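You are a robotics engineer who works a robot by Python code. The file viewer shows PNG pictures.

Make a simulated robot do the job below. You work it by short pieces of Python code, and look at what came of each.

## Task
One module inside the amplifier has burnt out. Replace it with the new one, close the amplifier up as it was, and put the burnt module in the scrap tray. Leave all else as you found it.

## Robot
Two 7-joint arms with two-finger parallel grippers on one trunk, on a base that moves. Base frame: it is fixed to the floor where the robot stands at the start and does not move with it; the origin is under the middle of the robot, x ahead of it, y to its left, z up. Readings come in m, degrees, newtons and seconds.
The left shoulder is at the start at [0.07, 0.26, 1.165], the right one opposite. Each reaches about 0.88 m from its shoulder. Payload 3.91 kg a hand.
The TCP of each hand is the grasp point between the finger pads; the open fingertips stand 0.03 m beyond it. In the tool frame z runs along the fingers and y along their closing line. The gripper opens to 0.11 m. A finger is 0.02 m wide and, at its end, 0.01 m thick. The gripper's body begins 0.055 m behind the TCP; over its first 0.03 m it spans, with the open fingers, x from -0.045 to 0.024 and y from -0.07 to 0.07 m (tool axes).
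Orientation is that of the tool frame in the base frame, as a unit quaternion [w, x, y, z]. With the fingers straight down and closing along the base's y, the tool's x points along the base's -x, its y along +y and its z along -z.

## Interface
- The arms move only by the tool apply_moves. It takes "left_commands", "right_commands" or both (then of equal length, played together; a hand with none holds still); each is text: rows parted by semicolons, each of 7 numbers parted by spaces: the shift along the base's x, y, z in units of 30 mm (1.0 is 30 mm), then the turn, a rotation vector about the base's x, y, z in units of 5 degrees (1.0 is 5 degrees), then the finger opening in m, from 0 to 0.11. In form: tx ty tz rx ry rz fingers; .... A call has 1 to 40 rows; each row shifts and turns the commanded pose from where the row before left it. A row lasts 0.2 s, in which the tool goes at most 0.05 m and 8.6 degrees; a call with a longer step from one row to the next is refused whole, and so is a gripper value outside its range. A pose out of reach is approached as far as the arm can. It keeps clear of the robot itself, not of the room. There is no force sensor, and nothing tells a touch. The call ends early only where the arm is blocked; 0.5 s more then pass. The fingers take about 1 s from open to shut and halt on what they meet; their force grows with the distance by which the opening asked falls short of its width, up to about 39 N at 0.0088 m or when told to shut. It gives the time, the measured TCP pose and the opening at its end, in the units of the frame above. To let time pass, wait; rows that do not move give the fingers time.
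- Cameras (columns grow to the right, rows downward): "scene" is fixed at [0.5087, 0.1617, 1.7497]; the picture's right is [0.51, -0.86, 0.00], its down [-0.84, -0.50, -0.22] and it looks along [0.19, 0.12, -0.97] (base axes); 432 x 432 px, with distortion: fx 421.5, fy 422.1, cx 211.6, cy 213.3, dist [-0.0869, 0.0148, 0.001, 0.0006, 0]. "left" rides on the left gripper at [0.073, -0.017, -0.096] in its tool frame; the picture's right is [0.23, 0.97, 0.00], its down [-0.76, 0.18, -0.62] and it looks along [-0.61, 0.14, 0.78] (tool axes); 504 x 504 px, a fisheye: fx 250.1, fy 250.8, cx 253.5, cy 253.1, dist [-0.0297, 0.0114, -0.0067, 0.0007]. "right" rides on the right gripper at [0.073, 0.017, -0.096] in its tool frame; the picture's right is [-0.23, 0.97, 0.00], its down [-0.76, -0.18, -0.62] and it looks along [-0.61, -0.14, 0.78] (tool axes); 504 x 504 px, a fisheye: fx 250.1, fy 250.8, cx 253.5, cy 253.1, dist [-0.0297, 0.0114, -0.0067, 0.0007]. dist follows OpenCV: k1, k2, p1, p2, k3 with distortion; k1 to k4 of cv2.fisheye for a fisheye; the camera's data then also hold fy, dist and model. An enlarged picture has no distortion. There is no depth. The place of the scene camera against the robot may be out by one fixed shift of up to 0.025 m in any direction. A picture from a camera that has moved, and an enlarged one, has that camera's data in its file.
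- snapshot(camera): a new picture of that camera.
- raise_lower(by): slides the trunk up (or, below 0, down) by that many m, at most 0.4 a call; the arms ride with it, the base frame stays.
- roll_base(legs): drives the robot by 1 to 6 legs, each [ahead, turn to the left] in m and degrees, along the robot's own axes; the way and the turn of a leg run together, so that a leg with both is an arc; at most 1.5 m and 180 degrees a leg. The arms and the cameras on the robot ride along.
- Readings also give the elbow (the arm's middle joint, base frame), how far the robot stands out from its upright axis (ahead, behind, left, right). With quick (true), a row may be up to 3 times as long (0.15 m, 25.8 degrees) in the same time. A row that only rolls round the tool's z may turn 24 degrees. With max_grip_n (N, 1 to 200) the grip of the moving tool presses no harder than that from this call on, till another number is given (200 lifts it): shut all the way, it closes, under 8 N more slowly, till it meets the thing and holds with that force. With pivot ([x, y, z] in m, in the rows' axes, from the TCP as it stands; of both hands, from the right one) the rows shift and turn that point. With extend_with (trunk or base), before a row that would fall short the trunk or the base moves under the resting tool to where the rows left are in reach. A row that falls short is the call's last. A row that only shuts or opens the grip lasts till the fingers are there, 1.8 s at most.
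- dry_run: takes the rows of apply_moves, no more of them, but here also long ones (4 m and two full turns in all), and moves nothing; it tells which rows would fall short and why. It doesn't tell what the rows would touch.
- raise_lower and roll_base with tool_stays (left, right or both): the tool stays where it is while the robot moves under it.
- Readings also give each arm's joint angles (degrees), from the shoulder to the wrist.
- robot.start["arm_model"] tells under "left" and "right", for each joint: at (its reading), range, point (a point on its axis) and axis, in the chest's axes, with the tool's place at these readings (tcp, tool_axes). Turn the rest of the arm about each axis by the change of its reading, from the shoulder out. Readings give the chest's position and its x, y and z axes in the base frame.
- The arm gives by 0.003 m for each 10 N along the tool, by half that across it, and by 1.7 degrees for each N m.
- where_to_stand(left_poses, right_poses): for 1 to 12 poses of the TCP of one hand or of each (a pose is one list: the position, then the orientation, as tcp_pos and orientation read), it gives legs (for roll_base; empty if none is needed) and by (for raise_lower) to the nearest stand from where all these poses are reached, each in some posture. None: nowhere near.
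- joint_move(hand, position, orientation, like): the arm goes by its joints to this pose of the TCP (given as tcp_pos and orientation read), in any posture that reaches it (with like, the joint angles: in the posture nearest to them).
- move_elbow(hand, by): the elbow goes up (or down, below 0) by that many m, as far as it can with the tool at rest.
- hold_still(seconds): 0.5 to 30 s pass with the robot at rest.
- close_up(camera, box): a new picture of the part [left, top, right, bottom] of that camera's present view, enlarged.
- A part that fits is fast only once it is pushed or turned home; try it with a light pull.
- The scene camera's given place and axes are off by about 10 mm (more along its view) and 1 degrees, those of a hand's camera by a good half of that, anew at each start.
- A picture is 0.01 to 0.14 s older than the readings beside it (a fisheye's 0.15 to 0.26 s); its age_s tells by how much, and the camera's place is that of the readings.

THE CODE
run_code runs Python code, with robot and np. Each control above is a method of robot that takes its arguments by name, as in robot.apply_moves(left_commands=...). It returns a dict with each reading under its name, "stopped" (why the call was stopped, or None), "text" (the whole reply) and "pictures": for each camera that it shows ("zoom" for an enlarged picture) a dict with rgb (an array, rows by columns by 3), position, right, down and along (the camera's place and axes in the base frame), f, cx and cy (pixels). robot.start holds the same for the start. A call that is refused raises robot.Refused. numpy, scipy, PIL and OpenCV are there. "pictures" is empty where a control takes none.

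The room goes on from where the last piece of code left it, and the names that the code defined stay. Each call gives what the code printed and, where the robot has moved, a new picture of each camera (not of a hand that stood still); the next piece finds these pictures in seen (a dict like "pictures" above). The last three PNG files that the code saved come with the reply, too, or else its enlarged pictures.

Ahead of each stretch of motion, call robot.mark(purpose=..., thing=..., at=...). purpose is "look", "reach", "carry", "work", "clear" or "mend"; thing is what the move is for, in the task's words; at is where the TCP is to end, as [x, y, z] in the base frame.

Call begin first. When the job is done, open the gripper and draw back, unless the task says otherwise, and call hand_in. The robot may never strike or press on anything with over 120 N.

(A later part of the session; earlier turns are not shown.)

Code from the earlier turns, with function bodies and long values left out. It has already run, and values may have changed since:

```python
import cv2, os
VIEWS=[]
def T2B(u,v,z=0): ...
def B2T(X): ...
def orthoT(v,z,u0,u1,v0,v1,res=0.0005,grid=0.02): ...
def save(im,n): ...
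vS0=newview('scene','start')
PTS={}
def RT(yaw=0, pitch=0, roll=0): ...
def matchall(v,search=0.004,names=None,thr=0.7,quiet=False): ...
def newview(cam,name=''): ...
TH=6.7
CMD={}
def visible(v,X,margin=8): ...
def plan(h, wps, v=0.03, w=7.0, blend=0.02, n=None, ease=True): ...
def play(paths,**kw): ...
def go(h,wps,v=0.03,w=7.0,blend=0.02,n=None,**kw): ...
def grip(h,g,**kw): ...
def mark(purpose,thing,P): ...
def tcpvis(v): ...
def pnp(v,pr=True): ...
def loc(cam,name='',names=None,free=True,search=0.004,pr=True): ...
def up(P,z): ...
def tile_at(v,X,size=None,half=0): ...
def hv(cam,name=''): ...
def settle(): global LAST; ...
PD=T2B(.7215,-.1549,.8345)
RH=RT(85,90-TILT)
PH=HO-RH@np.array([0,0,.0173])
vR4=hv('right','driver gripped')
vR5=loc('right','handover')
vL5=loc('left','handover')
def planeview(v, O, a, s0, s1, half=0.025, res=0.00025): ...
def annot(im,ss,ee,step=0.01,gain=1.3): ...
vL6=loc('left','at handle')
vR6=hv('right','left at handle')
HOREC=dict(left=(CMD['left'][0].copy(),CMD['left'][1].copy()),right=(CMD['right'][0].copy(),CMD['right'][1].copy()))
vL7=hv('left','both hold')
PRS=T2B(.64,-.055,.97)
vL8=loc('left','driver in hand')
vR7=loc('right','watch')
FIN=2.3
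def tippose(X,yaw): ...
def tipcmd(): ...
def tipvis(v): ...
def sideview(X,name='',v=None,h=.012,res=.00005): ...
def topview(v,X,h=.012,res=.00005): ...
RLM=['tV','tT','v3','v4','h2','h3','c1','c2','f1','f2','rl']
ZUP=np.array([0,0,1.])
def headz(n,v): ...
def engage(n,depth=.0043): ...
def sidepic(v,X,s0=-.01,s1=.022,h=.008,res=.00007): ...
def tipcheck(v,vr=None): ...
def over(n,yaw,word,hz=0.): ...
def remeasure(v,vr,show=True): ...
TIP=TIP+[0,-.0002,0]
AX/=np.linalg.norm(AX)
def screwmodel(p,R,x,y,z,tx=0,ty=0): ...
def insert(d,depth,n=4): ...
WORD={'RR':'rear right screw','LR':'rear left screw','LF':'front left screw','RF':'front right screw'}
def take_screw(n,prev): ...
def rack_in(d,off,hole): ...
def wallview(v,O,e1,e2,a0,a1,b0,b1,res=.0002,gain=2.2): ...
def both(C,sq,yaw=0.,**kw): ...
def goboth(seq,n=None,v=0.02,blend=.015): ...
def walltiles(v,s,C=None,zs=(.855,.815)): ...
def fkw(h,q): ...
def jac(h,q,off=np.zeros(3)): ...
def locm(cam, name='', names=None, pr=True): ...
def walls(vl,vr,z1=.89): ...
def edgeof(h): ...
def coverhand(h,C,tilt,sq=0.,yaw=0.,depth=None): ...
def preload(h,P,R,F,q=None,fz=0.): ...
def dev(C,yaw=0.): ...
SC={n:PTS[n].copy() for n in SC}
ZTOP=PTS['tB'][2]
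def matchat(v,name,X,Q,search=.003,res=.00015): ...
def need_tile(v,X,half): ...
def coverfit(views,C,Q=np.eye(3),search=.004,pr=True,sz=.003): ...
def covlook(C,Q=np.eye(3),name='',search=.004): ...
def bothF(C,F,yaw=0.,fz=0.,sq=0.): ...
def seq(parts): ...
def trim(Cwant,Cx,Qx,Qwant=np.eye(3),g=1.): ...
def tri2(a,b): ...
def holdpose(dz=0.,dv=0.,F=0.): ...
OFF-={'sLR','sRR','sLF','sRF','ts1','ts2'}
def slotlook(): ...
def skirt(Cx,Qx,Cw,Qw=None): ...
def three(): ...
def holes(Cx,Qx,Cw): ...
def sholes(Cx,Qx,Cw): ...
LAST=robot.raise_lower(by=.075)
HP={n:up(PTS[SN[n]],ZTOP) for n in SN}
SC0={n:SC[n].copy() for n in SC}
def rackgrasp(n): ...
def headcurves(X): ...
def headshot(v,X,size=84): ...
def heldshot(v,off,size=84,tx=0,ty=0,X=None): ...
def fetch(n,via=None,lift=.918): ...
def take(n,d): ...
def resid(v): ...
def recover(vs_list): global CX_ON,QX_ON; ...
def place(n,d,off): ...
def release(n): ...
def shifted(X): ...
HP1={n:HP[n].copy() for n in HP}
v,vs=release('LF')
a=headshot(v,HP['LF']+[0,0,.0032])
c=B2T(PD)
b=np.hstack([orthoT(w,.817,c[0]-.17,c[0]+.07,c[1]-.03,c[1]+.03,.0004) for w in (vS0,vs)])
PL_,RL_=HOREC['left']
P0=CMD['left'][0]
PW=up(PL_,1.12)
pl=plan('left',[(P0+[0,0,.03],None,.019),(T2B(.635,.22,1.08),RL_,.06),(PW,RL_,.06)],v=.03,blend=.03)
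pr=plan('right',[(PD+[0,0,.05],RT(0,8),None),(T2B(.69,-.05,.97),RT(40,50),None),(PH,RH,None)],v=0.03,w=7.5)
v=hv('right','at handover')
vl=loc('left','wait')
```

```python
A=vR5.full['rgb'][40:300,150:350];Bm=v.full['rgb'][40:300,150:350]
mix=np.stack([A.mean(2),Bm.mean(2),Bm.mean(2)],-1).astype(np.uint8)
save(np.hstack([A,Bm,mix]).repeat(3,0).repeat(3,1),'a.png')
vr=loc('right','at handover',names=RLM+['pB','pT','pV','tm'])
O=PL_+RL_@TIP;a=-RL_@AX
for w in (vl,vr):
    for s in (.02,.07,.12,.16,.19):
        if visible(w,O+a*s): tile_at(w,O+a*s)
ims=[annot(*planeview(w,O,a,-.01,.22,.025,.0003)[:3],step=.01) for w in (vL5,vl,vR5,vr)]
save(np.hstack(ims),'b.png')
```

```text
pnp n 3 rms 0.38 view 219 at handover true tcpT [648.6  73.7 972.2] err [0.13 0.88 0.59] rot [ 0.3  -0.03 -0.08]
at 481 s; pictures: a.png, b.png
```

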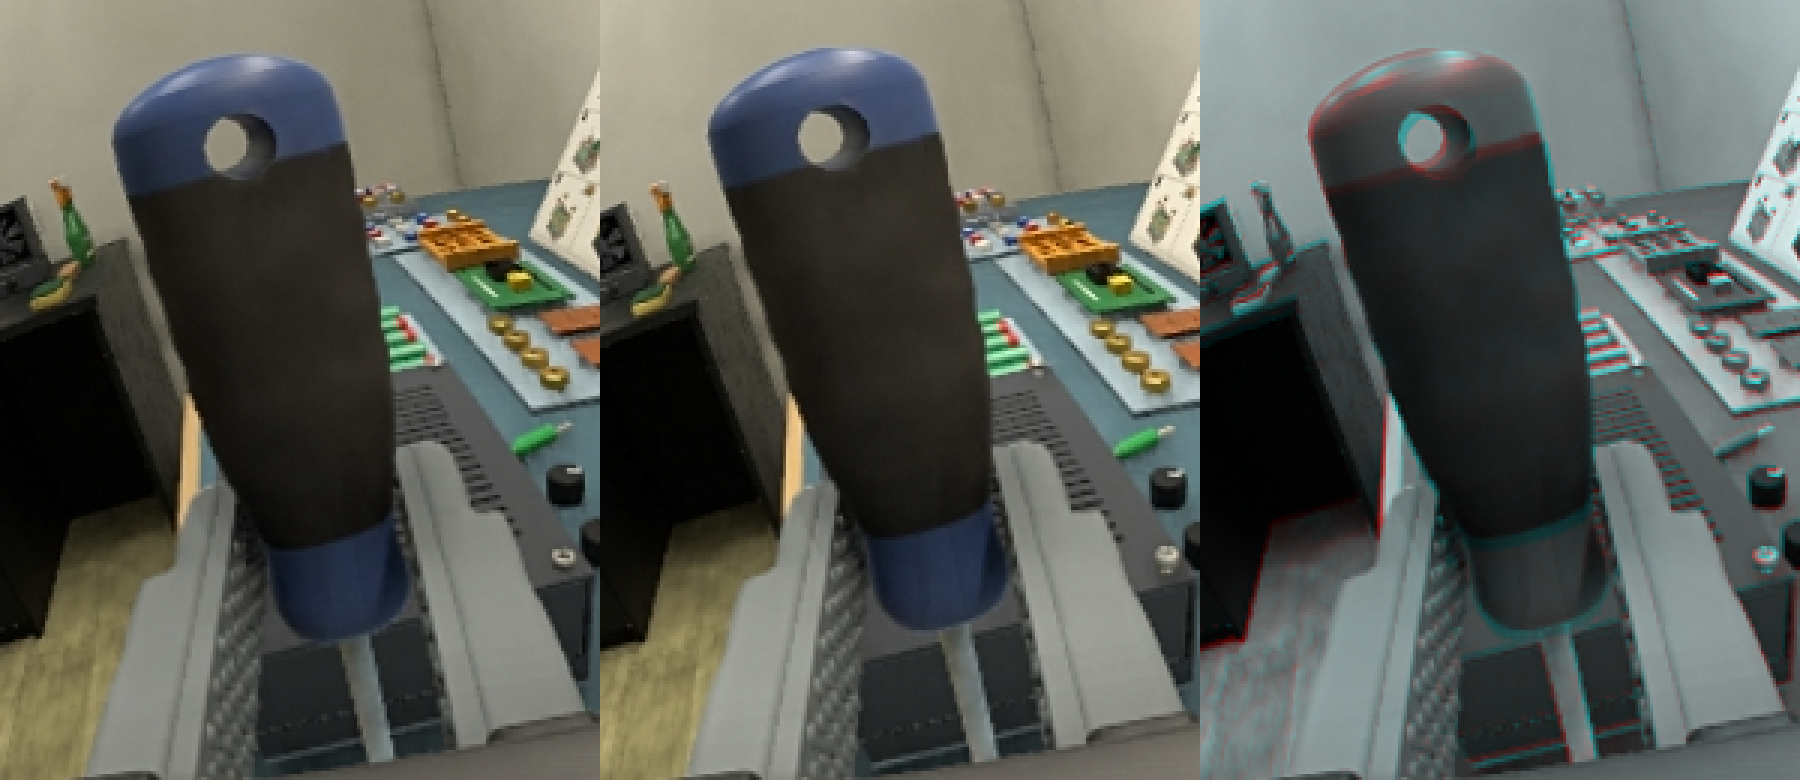

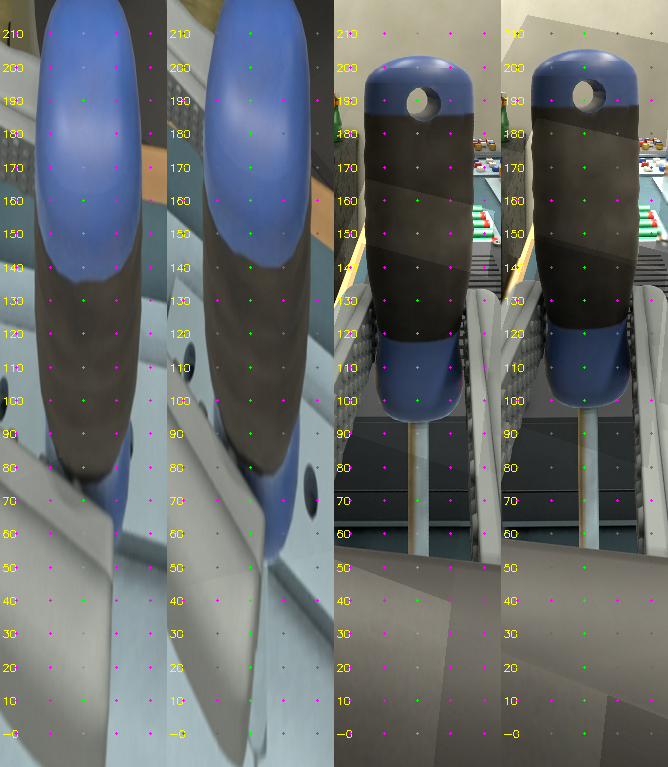

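```python
mark('reach','screwdriver',PL_)
go('left',[(PL_,RL_,.048)],v=.022);settle()
vl=loc('left','at handle 2');vr=loc('right','left at handle 2',names=RLM+['pB','pT','pV','tm'])
for w in (vL6,vL7,vl):
    p,R=tcpvis(w);print(w.name,(B2T(p)*1e3).round(1))
ims=[annot(*planeview(w,O,a,.06,.22,.04,.0003)[:3],step=.01) for w in (vL6,vL7,vl)]
save(np.hstack(ims),'b.png')
save(np.hstack([w.full['rgb'][100:360,140:370] for w in (vL6,vL7,vl)]).repeat(2,0).repeat(2,1),'a.png')
```

```text
left t=483.3 cmdT [ 650.9   94.7 1017.3] err [-1.9 -1.6 -4. ] rot [0.04 0.12 0.08] grip 0.0477 q [106.7, 5.6, -112.9, 99.1, -64.7, 13.4, 21.8] chest z 1.265
pnp n 17 rms 0.53 view 220 at handle 2 true tcpT [ 650.2   92.8 1014. ] err [-0.72 -1.95 -3.26] rot [0.02 0.08 0.1 ]
pnp n 3 rms 0.37 view 221 left at handle 2 true tcpT [648.6  73.7 972.1] err [0.12 0.83 0.55] rot [ 0.28  0.   -0.11]
at handle [ 652.6   98.7 1016.4]
both hold [ 650.9   94.7 1017.3]
at handle 2 [ 650.2   92.8 1014. ]
at 484 s; pictures: scene, left, b.png, a.png
```

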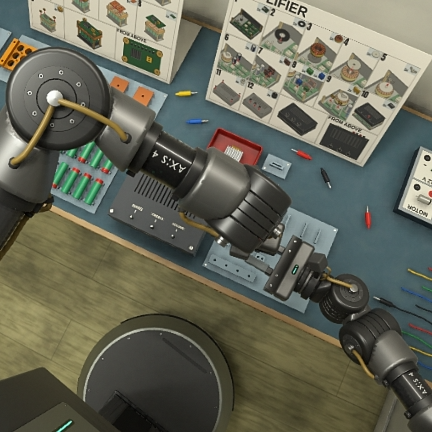

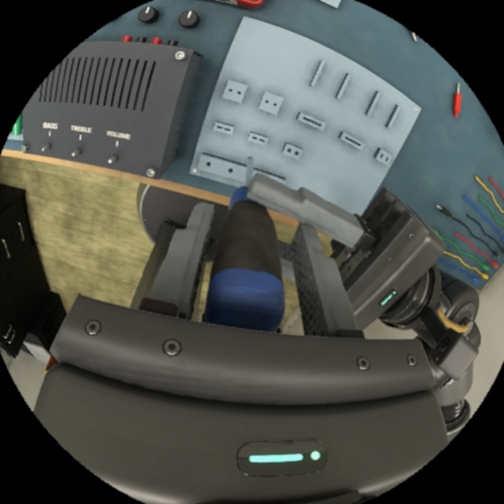

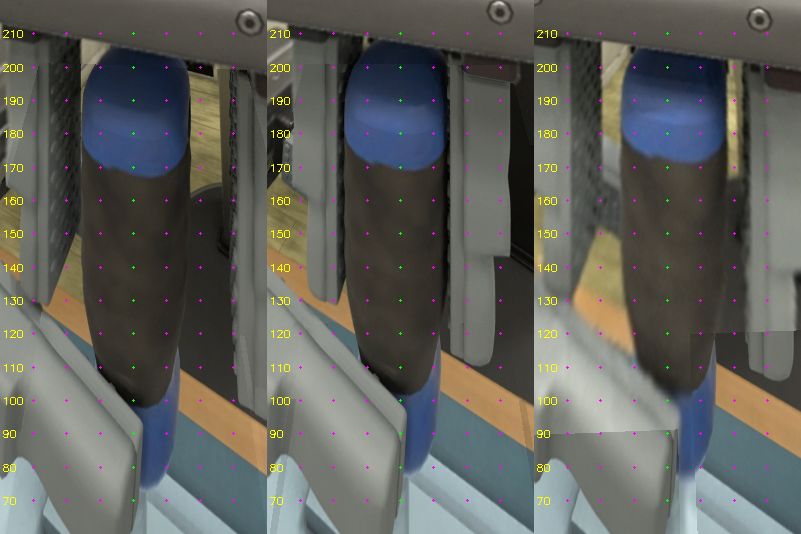

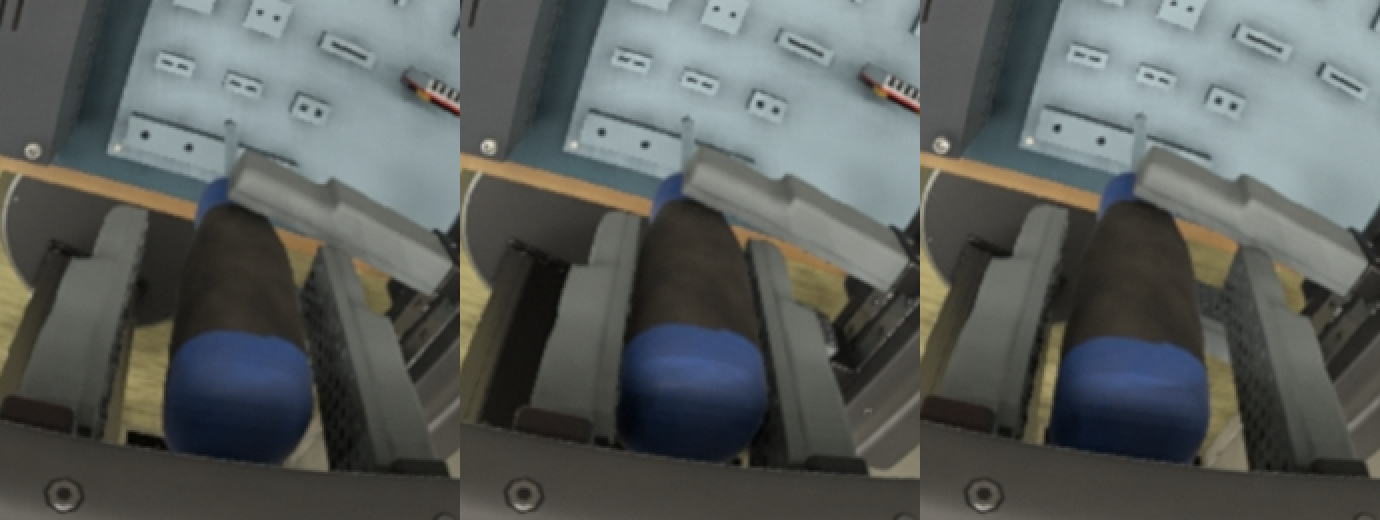

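```python
def toolview(w,s0=-.045,s1=.06):
    p,R=tcpvis(w);return annot(*planeview(w,p,-R[:,2],-s1,-s0,.035,.0002)[:3],step=.01)
p,R=tcpvis(vl)
for z in (-.03,0,.03): tile_at(vl,p+R[:,2]*z,size=130)
save(np.hstack([toolview(w) for w in (vL6,vL8,vl)]),'b.png')
save(np.hstack([w.full['rgb'][20:300,150:350] for w in (vR6,vr)]).repeat(3,0).repeat(3,1),'a.png')
```

```text
at 484 s; pictures: b.png, a.png
```

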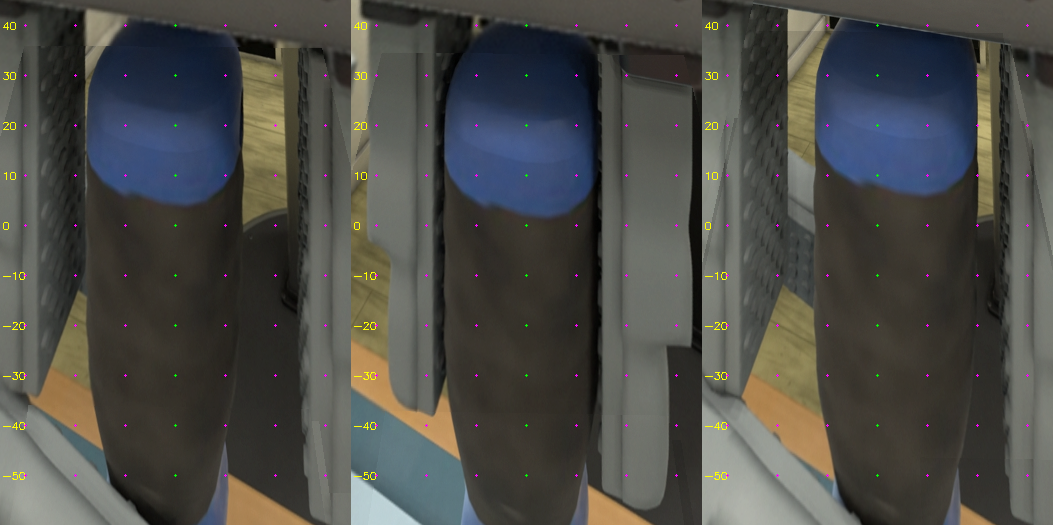

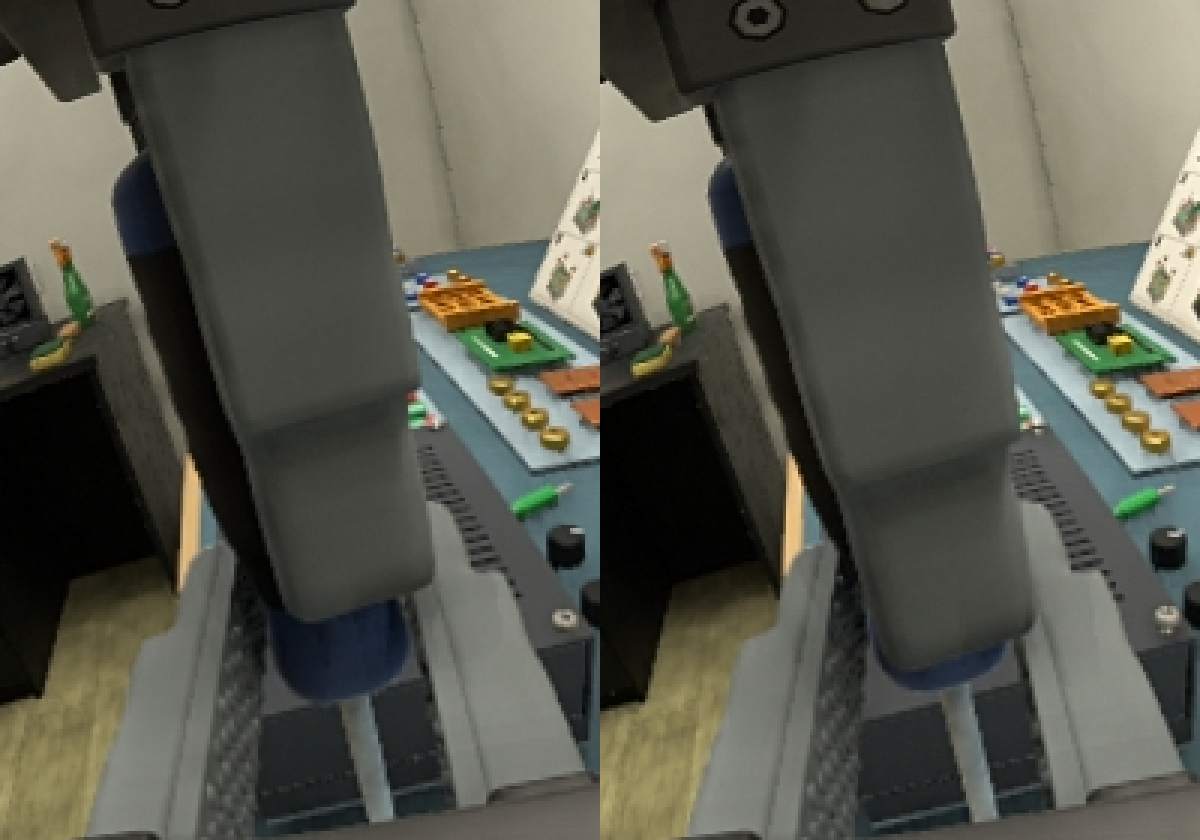

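```python
PL2=PL_+T2B(.0016,.0038,.0038)
go('left',[(PL2,RL_,.044)],n=2);settle()
vl=loc('left','at handle 2b');vr=loc('right','left at handle 2b',names=RLM+['pB','pT','pV','tm'])
p,R=tcpvis(vl)
for z in (-.03,0,.03): tile_at(vl,p+R[:,2]*z,size=130)
save(np.hstack([toolview(w) for w in (vL6,vL8,vl)]),'b.png')
save(np.hstack([w.full['rgb'][20:300,150:350] for w in (vR6,vr)]).repeat(3,0).repeat(3,1),'a.png')
```

```text
left t=484.7 cmdT [ 652.5   98.5 1021.1] err [-1.5 -2.4 -4.2] rot [0.04 0.12 0.08] grip 0.0439 q [107.1, 6.3, -112.8, 99.5, -64.9, 13.7, 21.5] chest z 1.265
pnp n 17 rms 0.46 view 222 at handle 2b true tcpT [ 652.1   96.8 1018.2] err [-0.44 -1.66 -2.91] rot [0.02 0.1  0.11]
pnp n 3 rms 0.36 view 223 left at handle 2b true tcpT [648.7  73.6 972.1] err [0.22 0.8  0.54] rot [ 0.28 -0.04 -0.12]
at 485 s; pictures: scene, left, b.png, a.png
```

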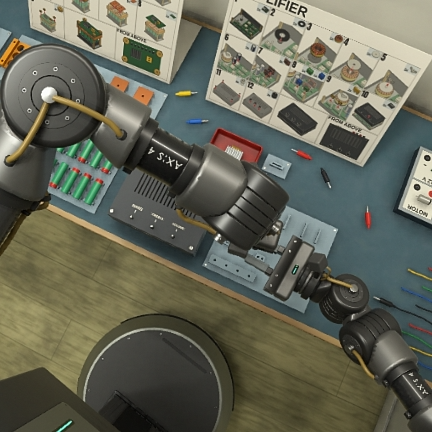

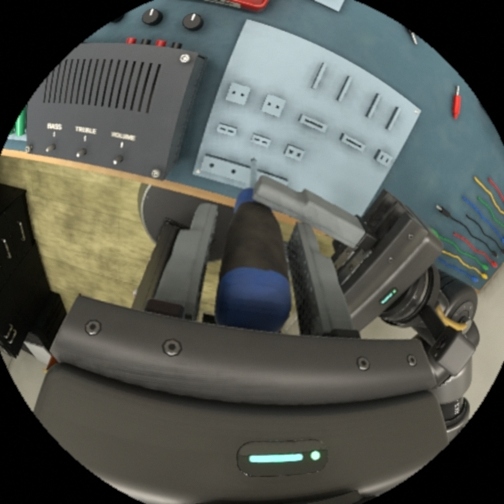

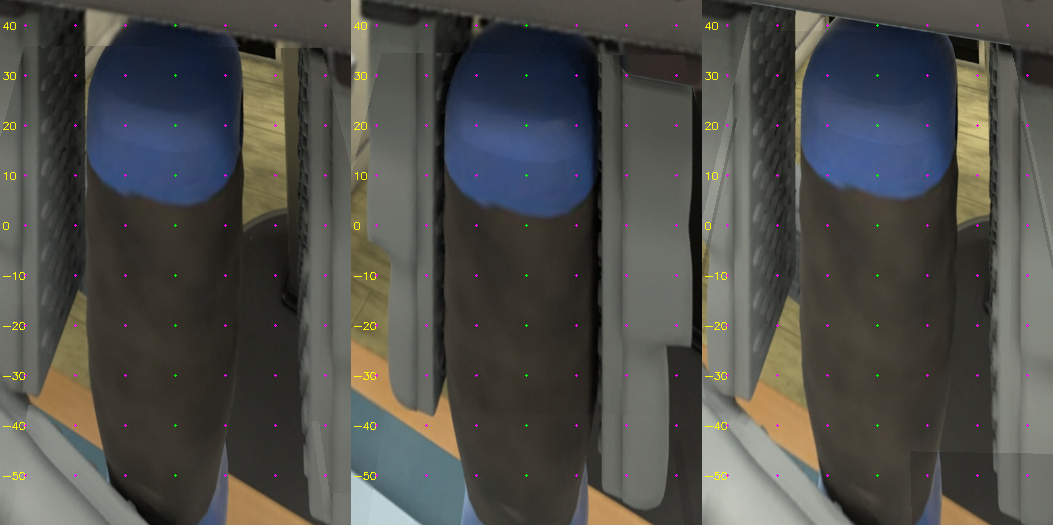

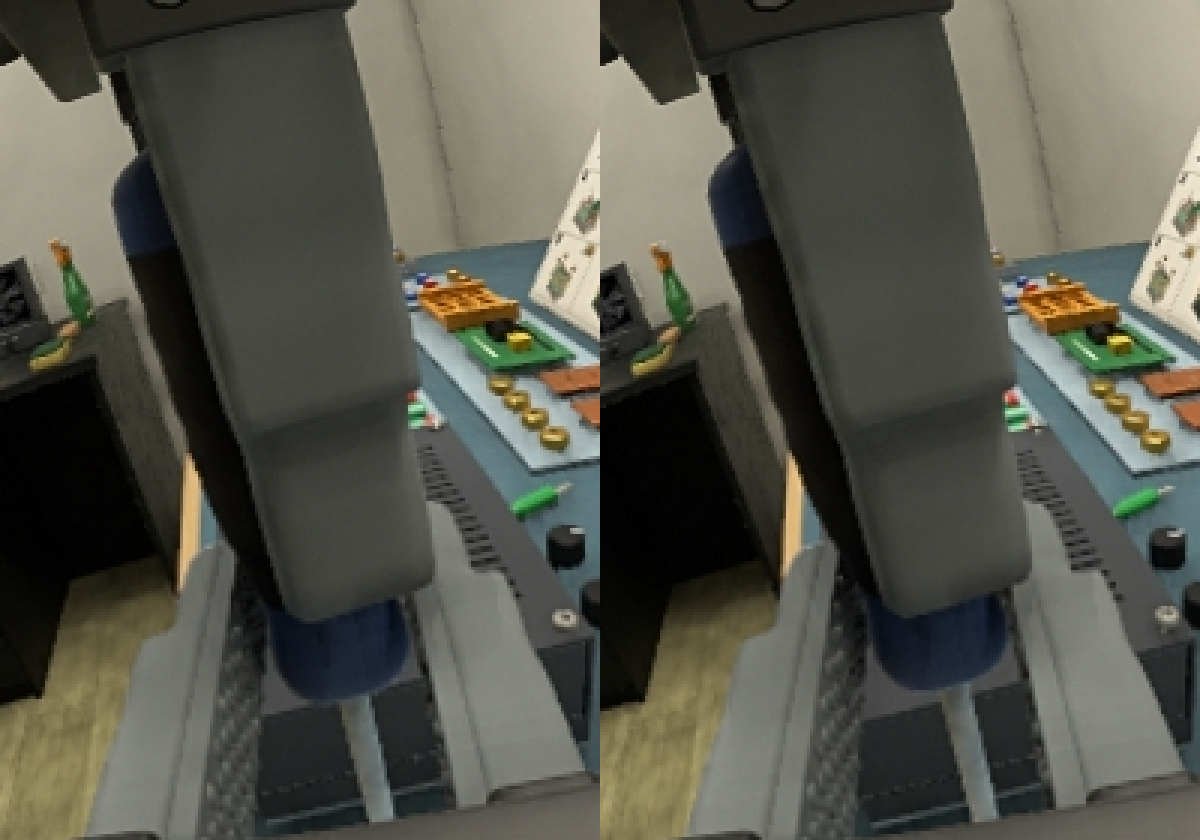

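```python
PL2=PL2+T2B(0,.0007,0)
play({'left':[(PL2,RL_,.044),(PL2,RL_,0.)]})
assert .027<LAST['left_grip_width']<.032
HOREC={'left':(CMD['left'][0].copy(),CMD['left'][1].copy()),'right':(CMD['right'][0].copy(),CMD['right'][1].copy())}
settle();vR6=hv('right','both hold 2');vLH=loc('left','both hold 2')
mark('clear','screwdriver',PRS)
grip('right',.056)
go('right',[(PH-RH[:,2]*.06,RH,.08),(PRS,RT(85,75),.11)],v=.025);settle()
vl=loc('left','driver in hand 2');vr=loc('right','watch 2',names=RLM)
remeasure(vl,vr)
```

```text
left t=486.1 cmdT [ 652.5   99.2 1021.1] err [-0.9 -1.9 -4.3] rot [0.04 0.24 0.08] grip 0.0291 q [107.0, 6.4, -112.8, 99.6, -64.9, 13.6, 21.4] chest z 1.265
drop (225, 'v5') 42.6
drop (225, 'v1') 42.3
pnp n 17 rms 0.46 view 225 both hold 2 true tcpT [ 651.9   97.3 1017.1] err [-0.59 -1.87 -4.02] rot [-0.04  0.15  0.06]
right t=487.4 cmdT [648.5  72.8 971.6] err [-1.3  0.   1.8] rot [ 0.17  0.29 -0.11] grip 0.056 q [71.0, 27.0, -112.9, 89.4, 14.9, 31.6, -112.9] chest z 1.265
right t=489.5 cmdT [640. -55. 970.] err [-0.1 -0.7  1.9] rot [0.37 0.25 0.05] grip 0.1095 q [80.5, 39.6, -120.8, 91.6, 9.4, 40.2, -114.3] chest z 1.2635
drop (226, 'v1') 45.0
pnp n 17 rms 0.48 view 226 driver in hand 2 true tcpT [ 651.9   97.3 1016.8] err [-0.57 -1.88 -4.28] rot [0.01 0.13 0.08]
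pnp n 2 rms 0.40 view 227 watch 2 true tcpT [640.  -54.3 970.8] err [0.05 0.66 0.77] rot [ 0.4  -0.05  0.05]
[[-0.6, 5.9], [-0.63, 6.15], [-0.55, 6.0], [-0.52, 5.95]] [[0.58, 5.75], [0.32, 6.15], [0.05, 6.1], [-0.25, 6.2], [-0.4, 6.0]]
left e in tool [-0.2277 -0.9737  0.0017]
right e in tool [0.988  0.1544 0.0007]
at 490 s; pictures: scene, right, left, a.png
```

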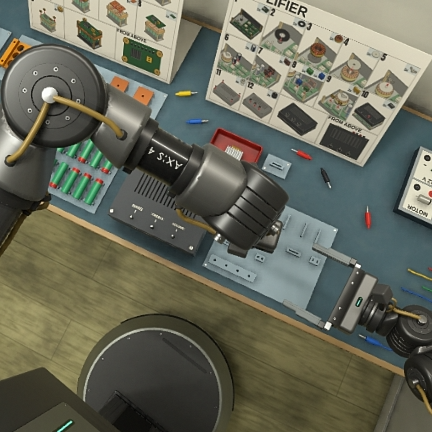

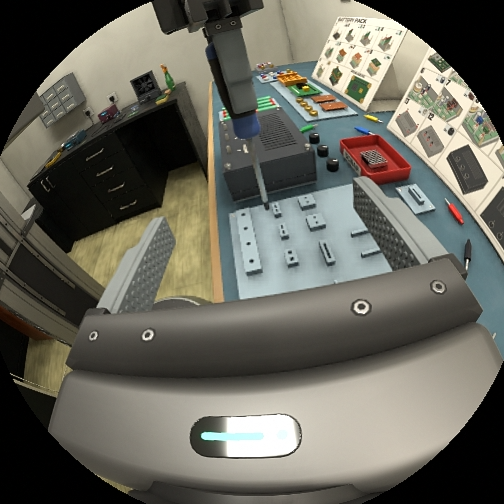

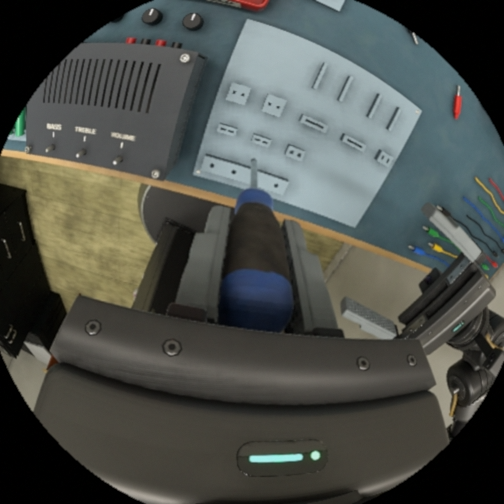

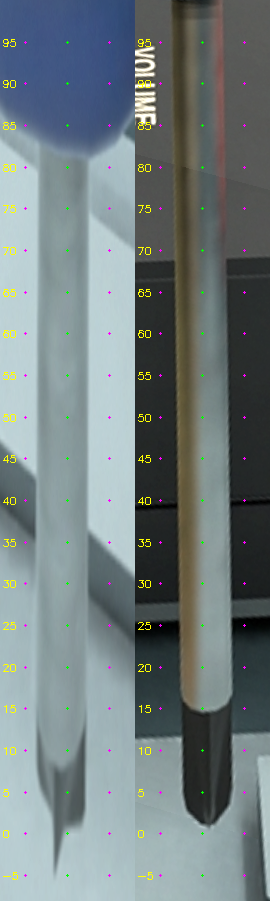

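```python
for n in('h1','h2','h3','h4'): OFF.discard(n)
RLM=['tV','tT','v3','v4','h1','h2','h3','h4','c1','c2','f1','f2','rl','pB','pT','pV','tm']
vr=loc('right','watch 2',names=RLM);matchall(vr,.0015,[n for n in RLM if visible(vr,PTS[n])],.88)
vl=loc('left','driver in hand 2')
remeasure(vl,vr,show=False)
def tipimg(w,TIPx,AXx,ww=None):
    p,R=tcpvis(ww or w);O=p+R@TIPx;a=-R@AXx
    return annot(*planeview(w,O,a,-.008,.022,.006,.00004)[:3],step=.002,gain=1.5)
TIP0,AX0,FIN0=TIP.copy(),AX.copy(),FIN
p,R=tcpvis(vl);tile_at(vl,p+R@TIP);tile_at(vr,p+R@TIP)
save(np.hstack([tipimg(vL8,TIP0,AX0),tipimg(vl,TIP0,AX0),tipimg(vR7,TIP0,AX0,vL8),tipimg(vr,TIP0,AX0,vl)]),'a.png')
```

```text
drop (228, 'v4') 12.1
drop (228, 'v3') 15.4
pnp n 15 rms 0.67 view 228 watch 2 true tcpT [640.4 -55.  972.2] err [0.36 0.02 2.21] rot [0.3  0.12 0.04]
228 right tV 0.96 (0.1,-0.1); tT 0.16 (0.6,1.5); v3 0.97 (0.0,0.0); v4 0.96 (0.0,-0.1); h1 0.97 (0.1,-0.1); h2 0.97 (0.1,-0.0); h3 0.97 (0.0,0.0); h4 0.96 (0.0,0.1); c1 0.99 (-0.0,-0.1); c2 0.99 (-0.0,-0.1); f1 0.98 (-0.0,-0.1); f2 0.98 (-0.1,0.0); rl 0.95 (-0.1,0.1); pB 0.94 (0.0,0.3); pT 0.94 (-0.0,0.2); pV 0.96 (0.0,-0.1)
drop (229, 'v1') 45.6
pnp n 20 rms 0.43 view 229 driver in hand 2 true tcpT [ 651.8   97.3 1016.7] err [-0.65 -1.86 -4.34] rot [0.01 0.11 0.08]
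[[-0.57, 5.85], [-0.6, 6.2], [-0.55, 6.0], [-0.52, 5.95]] [[0.58, 5.75], [0.38, 6.15], [0.18, 6.15], [0.0, 6.3], [-0.1, 6.0]]
left e in tool [-0.2277 -0.9737  0.0017]
right e in tool [0.9885 0.1514 0.0007]
at 490 s; pictures: a.png
```

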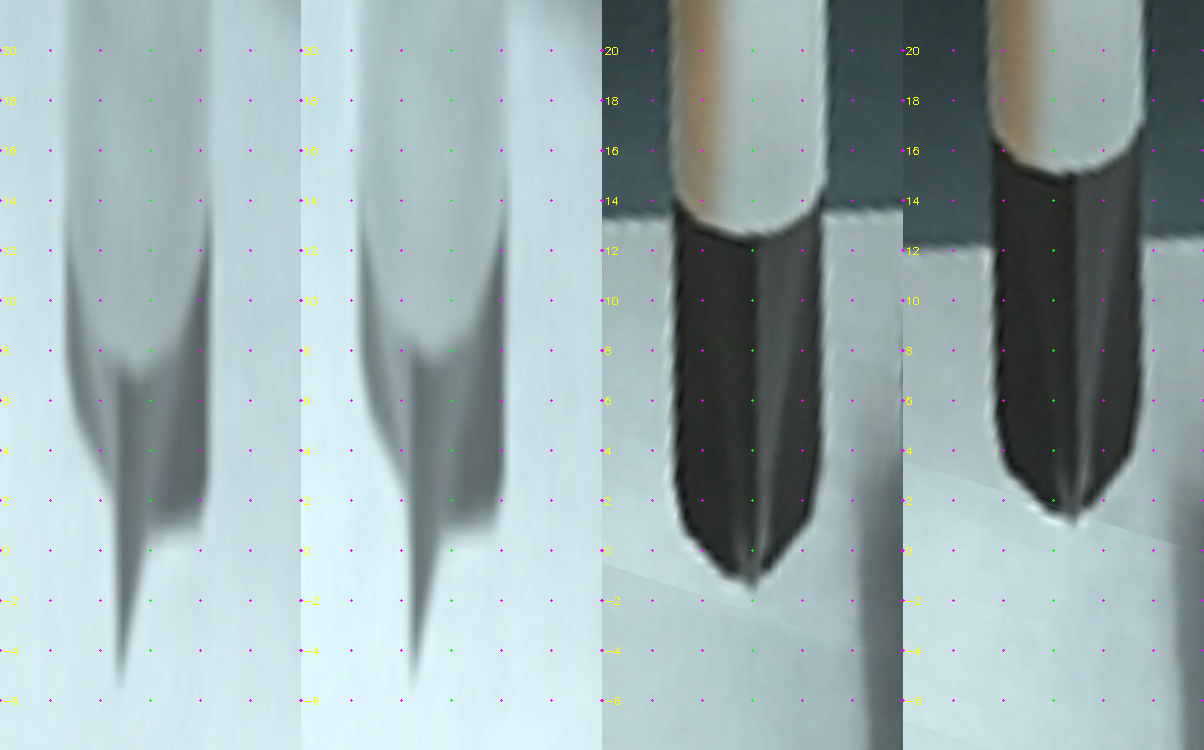

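```python
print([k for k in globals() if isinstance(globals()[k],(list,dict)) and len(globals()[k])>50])
VV=[x for x in (VIEWS if 'VIEWS' in globals() else []) ]
print([(x.id,x.cam,x.name) for x in VV if x.id<75])
```

```text
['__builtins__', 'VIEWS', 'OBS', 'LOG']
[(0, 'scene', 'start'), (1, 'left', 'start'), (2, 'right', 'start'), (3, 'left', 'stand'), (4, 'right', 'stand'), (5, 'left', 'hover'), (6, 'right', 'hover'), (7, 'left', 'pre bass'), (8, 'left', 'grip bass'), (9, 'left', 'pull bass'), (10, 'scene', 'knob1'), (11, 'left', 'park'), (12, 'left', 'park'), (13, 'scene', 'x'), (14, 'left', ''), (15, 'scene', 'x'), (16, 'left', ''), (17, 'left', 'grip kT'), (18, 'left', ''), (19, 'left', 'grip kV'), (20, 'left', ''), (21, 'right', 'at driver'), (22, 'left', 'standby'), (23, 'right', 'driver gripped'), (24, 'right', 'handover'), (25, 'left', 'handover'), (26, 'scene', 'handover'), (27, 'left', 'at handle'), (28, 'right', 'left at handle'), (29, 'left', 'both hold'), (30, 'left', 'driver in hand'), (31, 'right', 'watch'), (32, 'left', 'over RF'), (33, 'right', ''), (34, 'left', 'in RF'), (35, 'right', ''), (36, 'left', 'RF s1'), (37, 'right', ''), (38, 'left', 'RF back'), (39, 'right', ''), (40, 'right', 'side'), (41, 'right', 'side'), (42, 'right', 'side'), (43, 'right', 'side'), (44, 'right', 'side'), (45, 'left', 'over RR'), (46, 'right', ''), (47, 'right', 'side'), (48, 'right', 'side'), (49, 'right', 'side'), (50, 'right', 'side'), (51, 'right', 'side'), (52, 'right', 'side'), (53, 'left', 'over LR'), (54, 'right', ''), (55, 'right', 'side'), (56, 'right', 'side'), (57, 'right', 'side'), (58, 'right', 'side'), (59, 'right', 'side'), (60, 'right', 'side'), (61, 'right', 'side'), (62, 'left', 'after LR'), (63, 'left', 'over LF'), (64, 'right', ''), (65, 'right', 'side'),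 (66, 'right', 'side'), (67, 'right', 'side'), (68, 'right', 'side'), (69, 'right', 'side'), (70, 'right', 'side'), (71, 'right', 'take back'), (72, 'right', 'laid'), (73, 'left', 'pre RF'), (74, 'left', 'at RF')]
at 490 s; pictures: none, as the robot has not moved
```

```python
def tipimg2(w,TIPx,AXx,ww=None):
    p,R=tcpvis(ww or w);O=p+R@TIPx;a=-R@AXx
    return annot(*planeview(w,O,a,-.006,.018,.005,.00005)[:3],step=.002,gain=1.5)
top=[tipimg2(VIEWS[i],TIP0,AX0) for i in (30,32,45,53,63)]+[tipimg2(vl,TIP0,AX0)]
bot=[tipimg2(VIEWS[i+1],TIP0,AX0,VIEWS[i]) for i in (30,32,45,53,63)]+[tipimg2(vr,TIP0,AX0,vl)]
save(np.vstack([np.hstack(top),np.hstack(bot)]),'a.png')
for i in (30,32,45,53,63):
    p,R=tcpvis(VIEWS[i]);print(i,(B2T(p)*1e3).round(1),np.degrees(np.arctan2(R[1,0],R[0,0]))-TH)
```

```text
30 [ 651.4   95.7 1016.4] 6.914695122646566
32 [ 609.6  187.3 1041.2] -177.50048676774418
45 [ 732.7  187.4 1042.1] -87.60763340501165
53 [ 731.5  378.6 1042.7] -87.47039878862815
63 [ 609.9  377.6 1041.9] -87.5149707472164
at 490 s; pictures: a.png
```

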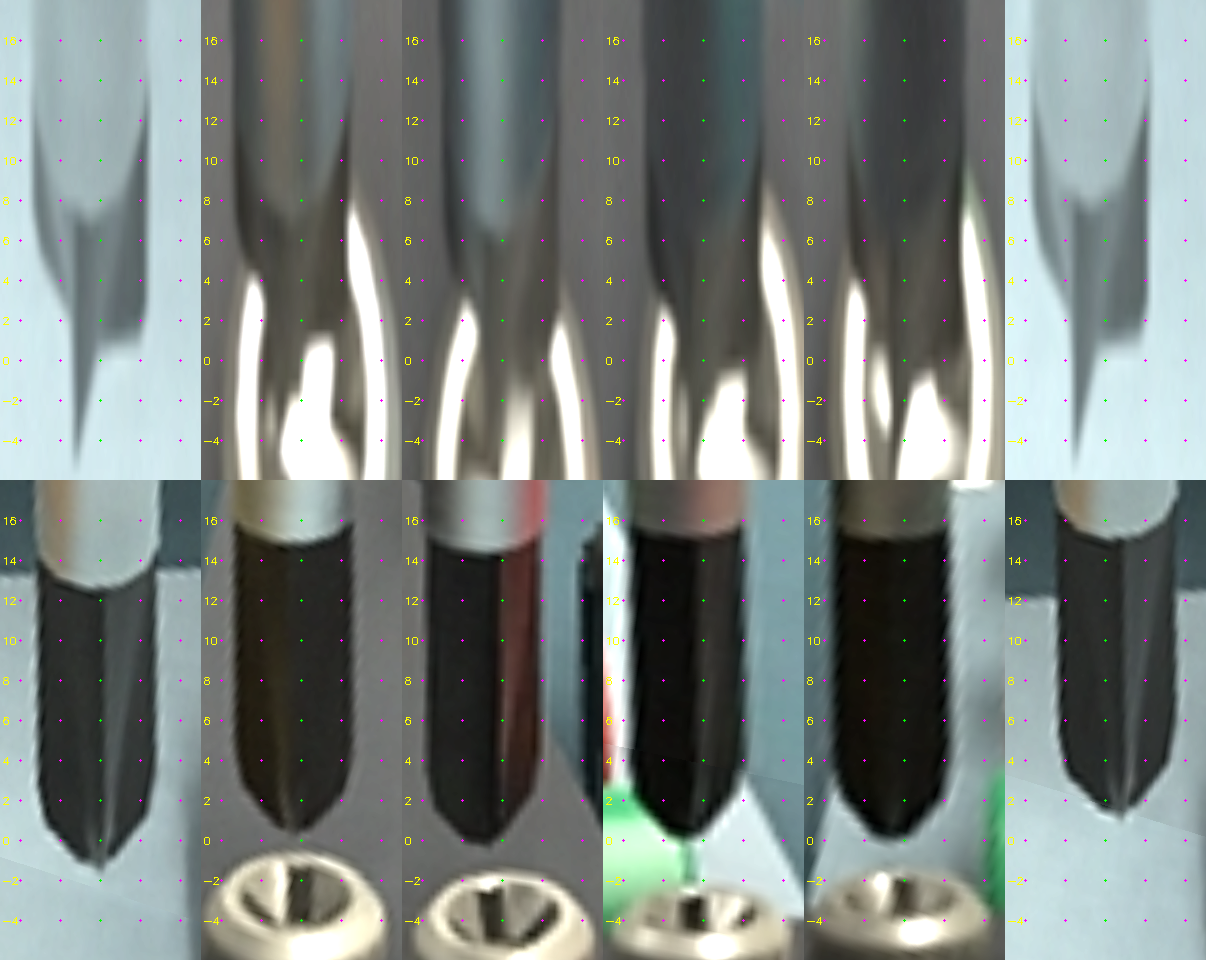

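```python
TIP=np.array([0.,.00055,.1664]);AX=np.array([.0075,.001,1.]);AX/=np.linalg.norm(AX)
vs=newview('scene','4 screws');recover([vs,vl]);pnp(vl)
for n in HP: HP[n]=up(shifted(HP1[n]),ZTOP);SC[n]=up(HP[n],SC0[n][2]);print(n,B2T(SC[n]))
def gridtop(w,X,h=.006,res=.00004):
    im=topview(w,X,h,res).copy();c=im.shape[0]//2
    for r in (.0037,): cv2.circle(im,(c,c),int(r/res),(255,0,255),1)
    return im
order=('RR','LR','LF','RF')
save(np.vstack([np.hstack([gridtop(w,HP[n]+[0,0,.0072]) for n in order]) for w in (vs,vl,vr)]),'a.png')
for n in order:
    tile_at(vr,SC[n]+[0,0,.005]);print(n,np.round(np.array(headz(n,vr))*[1e3,1e3,1],2))
```

```text
cover rel. home [-0.33 -0.38  0.01] rot [-0.07  0.    0.03] n [6, 8] rms 0.14
pnp n 20 rms 0.47 view 229 driver in hand 2 true tcpT [ 651.9   97.3 1016.8] err [-0.63 -1.86 -4.33] rot [0.01 0.11 0.08]
LF [0.6099 0.3786 0.8698]
LR [0.7316 0.3796 0.8698]
RF [0.611  0.187  0.8698]
RR [0.733  0.1878 0.8698]
RR [3.02 0.16 0.91]
LR [3.28 0.12 0.99]
LF [3.2  0.15 0.98]
RF [3.03 0.28 0.88]
at 490 s; pictures: a.png
```

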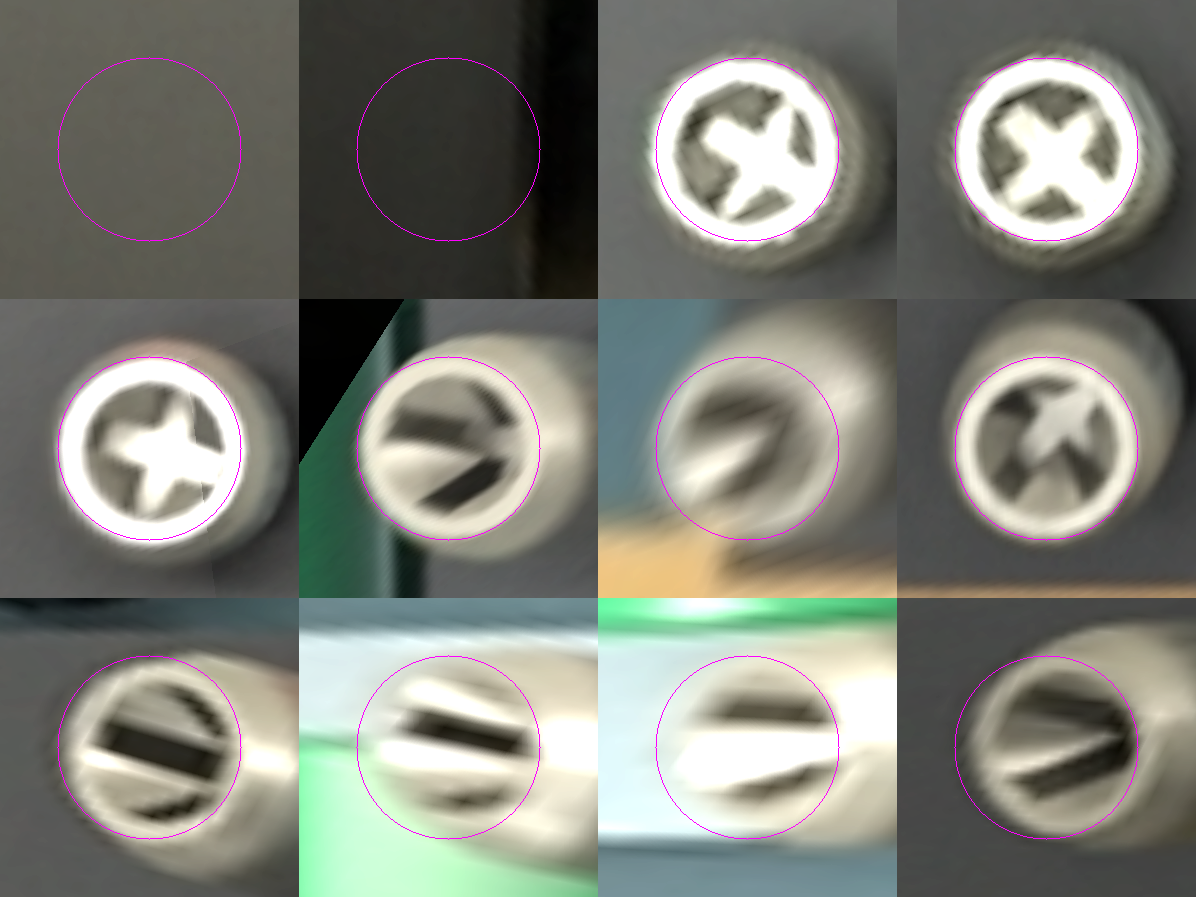

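```python
def crossang(w,X,fresh=False,show=None):
    # X: centre of the head top; looks at the floor of the recess
    if fresh: tile_at(w,X)
    best=None;c=B2T(X-[0,0,.0022]);res=.00004;h=.005
    im=orthoT(w,c[2],c[0]-h,c[0]+h,c[1]-h,c[1]+h,res,0)[:249,:249];g=im.mean(2).astype(np.float32)
    th=np.radians(np.arange(0,360,3.));rr=np.linspace(.0011,.0019,5)/res
    for dy in range(-20,21,2):
        for dx in range(-20,21,2):
            xs=125+dx-rr[:,None]*np.sin(th);ys=125+dy-rr[:,None]*np.cos(th)
            s=cv2.remap(g,xs.astype(np.float32),ys.astype(np.float32),cv2.INTER_LINEAR).mean(0);f=(s*np.exp(4j*th)).mean()
            if best is None or abs(f)>best[0]: best=(abs(f),np.degrees(np.angle(f))/4,dx,dy)
    a=best[1];im=im.copy()
    for k in range(2):
        t=np.radians(a+90*k);cx,cy=125+best[2],125+best[3]
        cv2.line(im,(int(cx-80*np.sin(t)),int(cy-80*np.cos(t))),(int(cx+80*np.sin(t)),int(cy+80*np.cos(t))),(255,0,0),1)
    return a,best[0],im
print([(x.id,x.name) for x in VIEWS if x.cam=='scene' and x.id>190])
rows=[]
rows.append([crossang(vS0,SC0[n]+[0,0,.0005]) for n in order])
byid={x.id:x for x in VIEWS}
s2=[x for x in VIEWS if x.name=='2 screws'][0];s3=[x for x in VIEWS if x.name=='rel LF'][0]
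rows.append([crossang(w,HP[n]+[0,0,.0072]) for w,n in ((s2,'RR'),(s3,'LR'),(vs,'LF'),(vs,'RF'))])
rows.append([crossang(w,HP[n]+[0,0,.0072]) for w,n in ((s3,'RR'),(s3,'LR'),(vs,'LF'),(s2,'RF'))])
for r_ in rows: print([(round(x[0],1),round(x[1],1)) for x in r_])
save(np.vstack([np.hstack([x[2] for x in r_]) for r_ in rows]),'a.png')
```

```text
[(195, 'chk'), (199, 'rel RR'), (202, '2 screws'), (207, 'rel LR'), (214, 'rel LF'), (230, '4 screws')]
[(np.float64(0.7), np.float64(34.3)), (np.float64(0.5), np.float64(33.0)), (np.float64(1.4), np.float64(33.7)), (np.float64(-0.5), np.float64(35.6))]
[(np.float64(-17.4), np.float64(35.4)), (np.float64(-22.8), np.float64(28.3)), (np.float64(-30.1), np.float64(34.8)), (np.float64(-43.9), np.float64(30.9))]
[(np.float64(-17.9), np.float64(32.7)), (np.float64(-22.8), np.float64(28.3)), (np.float64(-30.1), np.float64(34.8)), (np.float64(-43.6), np.float64(29.5))]
at 490 s; pictures: a.png
```

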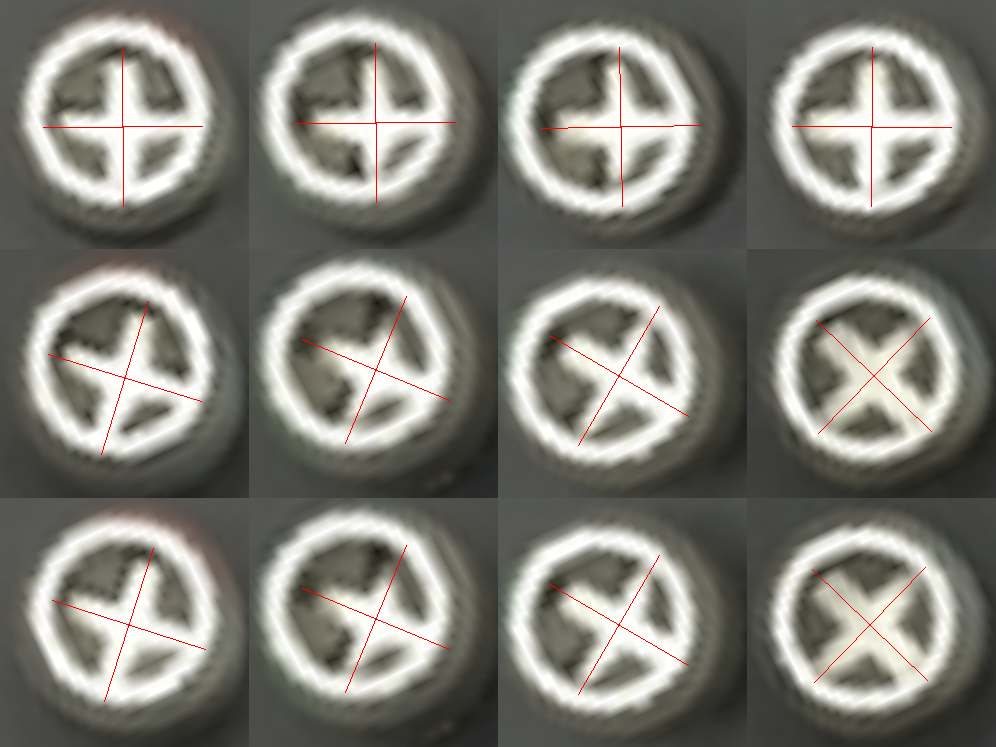

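```python
CR={'RR':-17.7,'LR':-23.1,'LF':-31.,'RF':-43.5}
YAW=np.degrees(np.arctan2(CMD['left'][1][1,0],CMD['left'][1][0,0]))-TH;print(YAW)
HZ={n:.0032 for n in SC}
ERR=T2B(-.0006,-.0005,-.0015)
v,vr,e=over('RR',FIN+CR['RR']+90,WORD['RR'],hz=.0032)
remeasure(v,vr,show=False)
save(np.hstack([tipimg2(v,TIP,AX),tipimg2(vr,TIP,AX,v),sidepic(vr,SC['RR'],s0=-.006,s1=.018,h=.007,res=.00005)]),'b.png')
```

```text
6.989654407498807
left t=492.8 cmdT [ 733.   188.5 1045.4] err [-3.3 -1.  -4.1] rot [ 0.06 -0.1  -0.06] grip 0.0291 q [108.1, 17.5, -113.0, 93.1, -71.8, 16.1, 70.7] chest z 1.2637
pnp n 19 rms 0.56 view 231 over RR true tcpT [ 730.3  187.6 1042.9] err [-2.75 -0.94 -2.44] rot [ 0.11 -0.13 -0.11]
tip - screw [-1.7842 -0.1202  6.7653] err [-2.3842 -0.6202 -2.4347]
shaft in left view [-0.15 -0.03]
[[-0.15, 6.3], [-0.08, 6.05], [-0.03, 6.05], [0.05, 6.0]] [[-0.07, 5.85], [-0.25, 6.1], [-0.4, 6.0], [-0.47, 6.05], [-0.65, 6.1]]
left e in tool [-0.2317 -0.9728  0.0027]
right e in tool [ 0.0088  1.     -0.0011]
at 493 s; pictures: scene, left, a.png, b.png
```

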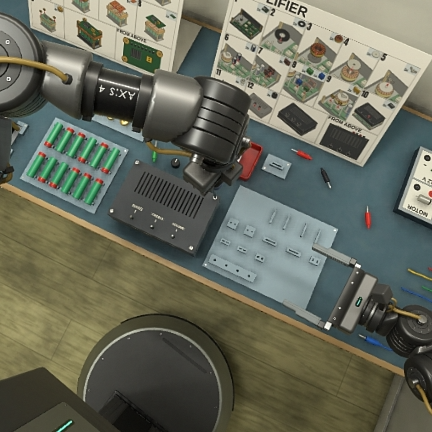

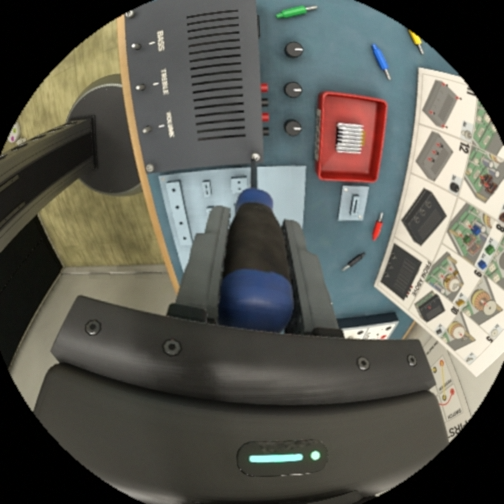

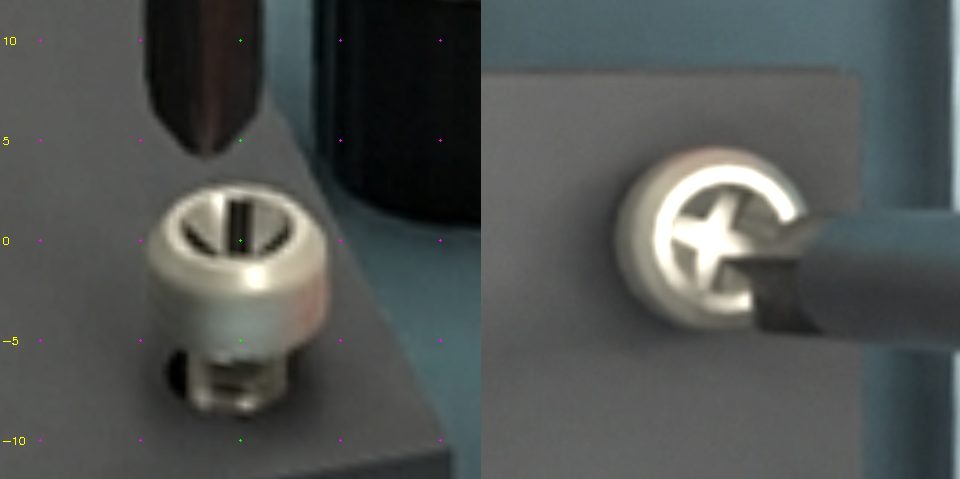

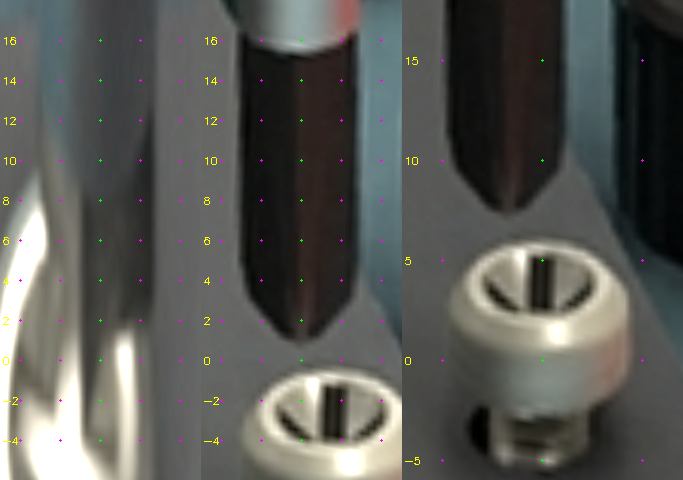

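```python
TIP[2]=.1657
ERR=T2B(-.0021,-.0006,-.0022)
mark('work',WORD['RR'],tippose(SC['RR'],YAW)[0])
play({'left':engage('RR',.0046)});settle()
v=loc('left','in RR');print('tip - head',(B2T(tipvis(v)-SC['RR']-[0,0,HZ['RR']])*1e3).round(2),'err',(B2T(tipvis(v)-tipcmd())*1e3).round(2));tipcheck(v)
im,vr=sideview(SC['RR']+[0,0,.0032]);print(headz('RR',vr))
old=VIEWS[35]
save(np.hstack([im,topview(v,SC['RR']+[0,0,.0032]),annot(*planeview(old,SC0['RF'],ZUP,-.012,.012,.012,.00005)[:3],step=.005,gain=1.3)[:479]]),'a.png')
```

```text
left t=494.2 cmdT [ 734.5  188.6 1036.3] err [-5.4 -0.8 -0.3] rot [ 0.03 -0.25 -0.22] grip 0.0291 q [107.3, 17.4, -113.3, 92.3, -71.4, 15.6, 70.1] chest z 1.2645
pnp n 19 rms 0.54 view 233 in RR true tcpT [ 732.   187.6 1035.8] err [-2.52 -1.   -0.44] rot [ 0.16 -0.13 -0.16]
tip - head [-0.05  0.07 -2.83] err [-2.15 -0.53 -0.43]
shaft in left view [-0.35  0.  ]
(np.float64(0.0027267116218803976), np.float32(-0.00011996994), 0.7996456623077393)
at 495 s; pictures: scene, left, a.png
```

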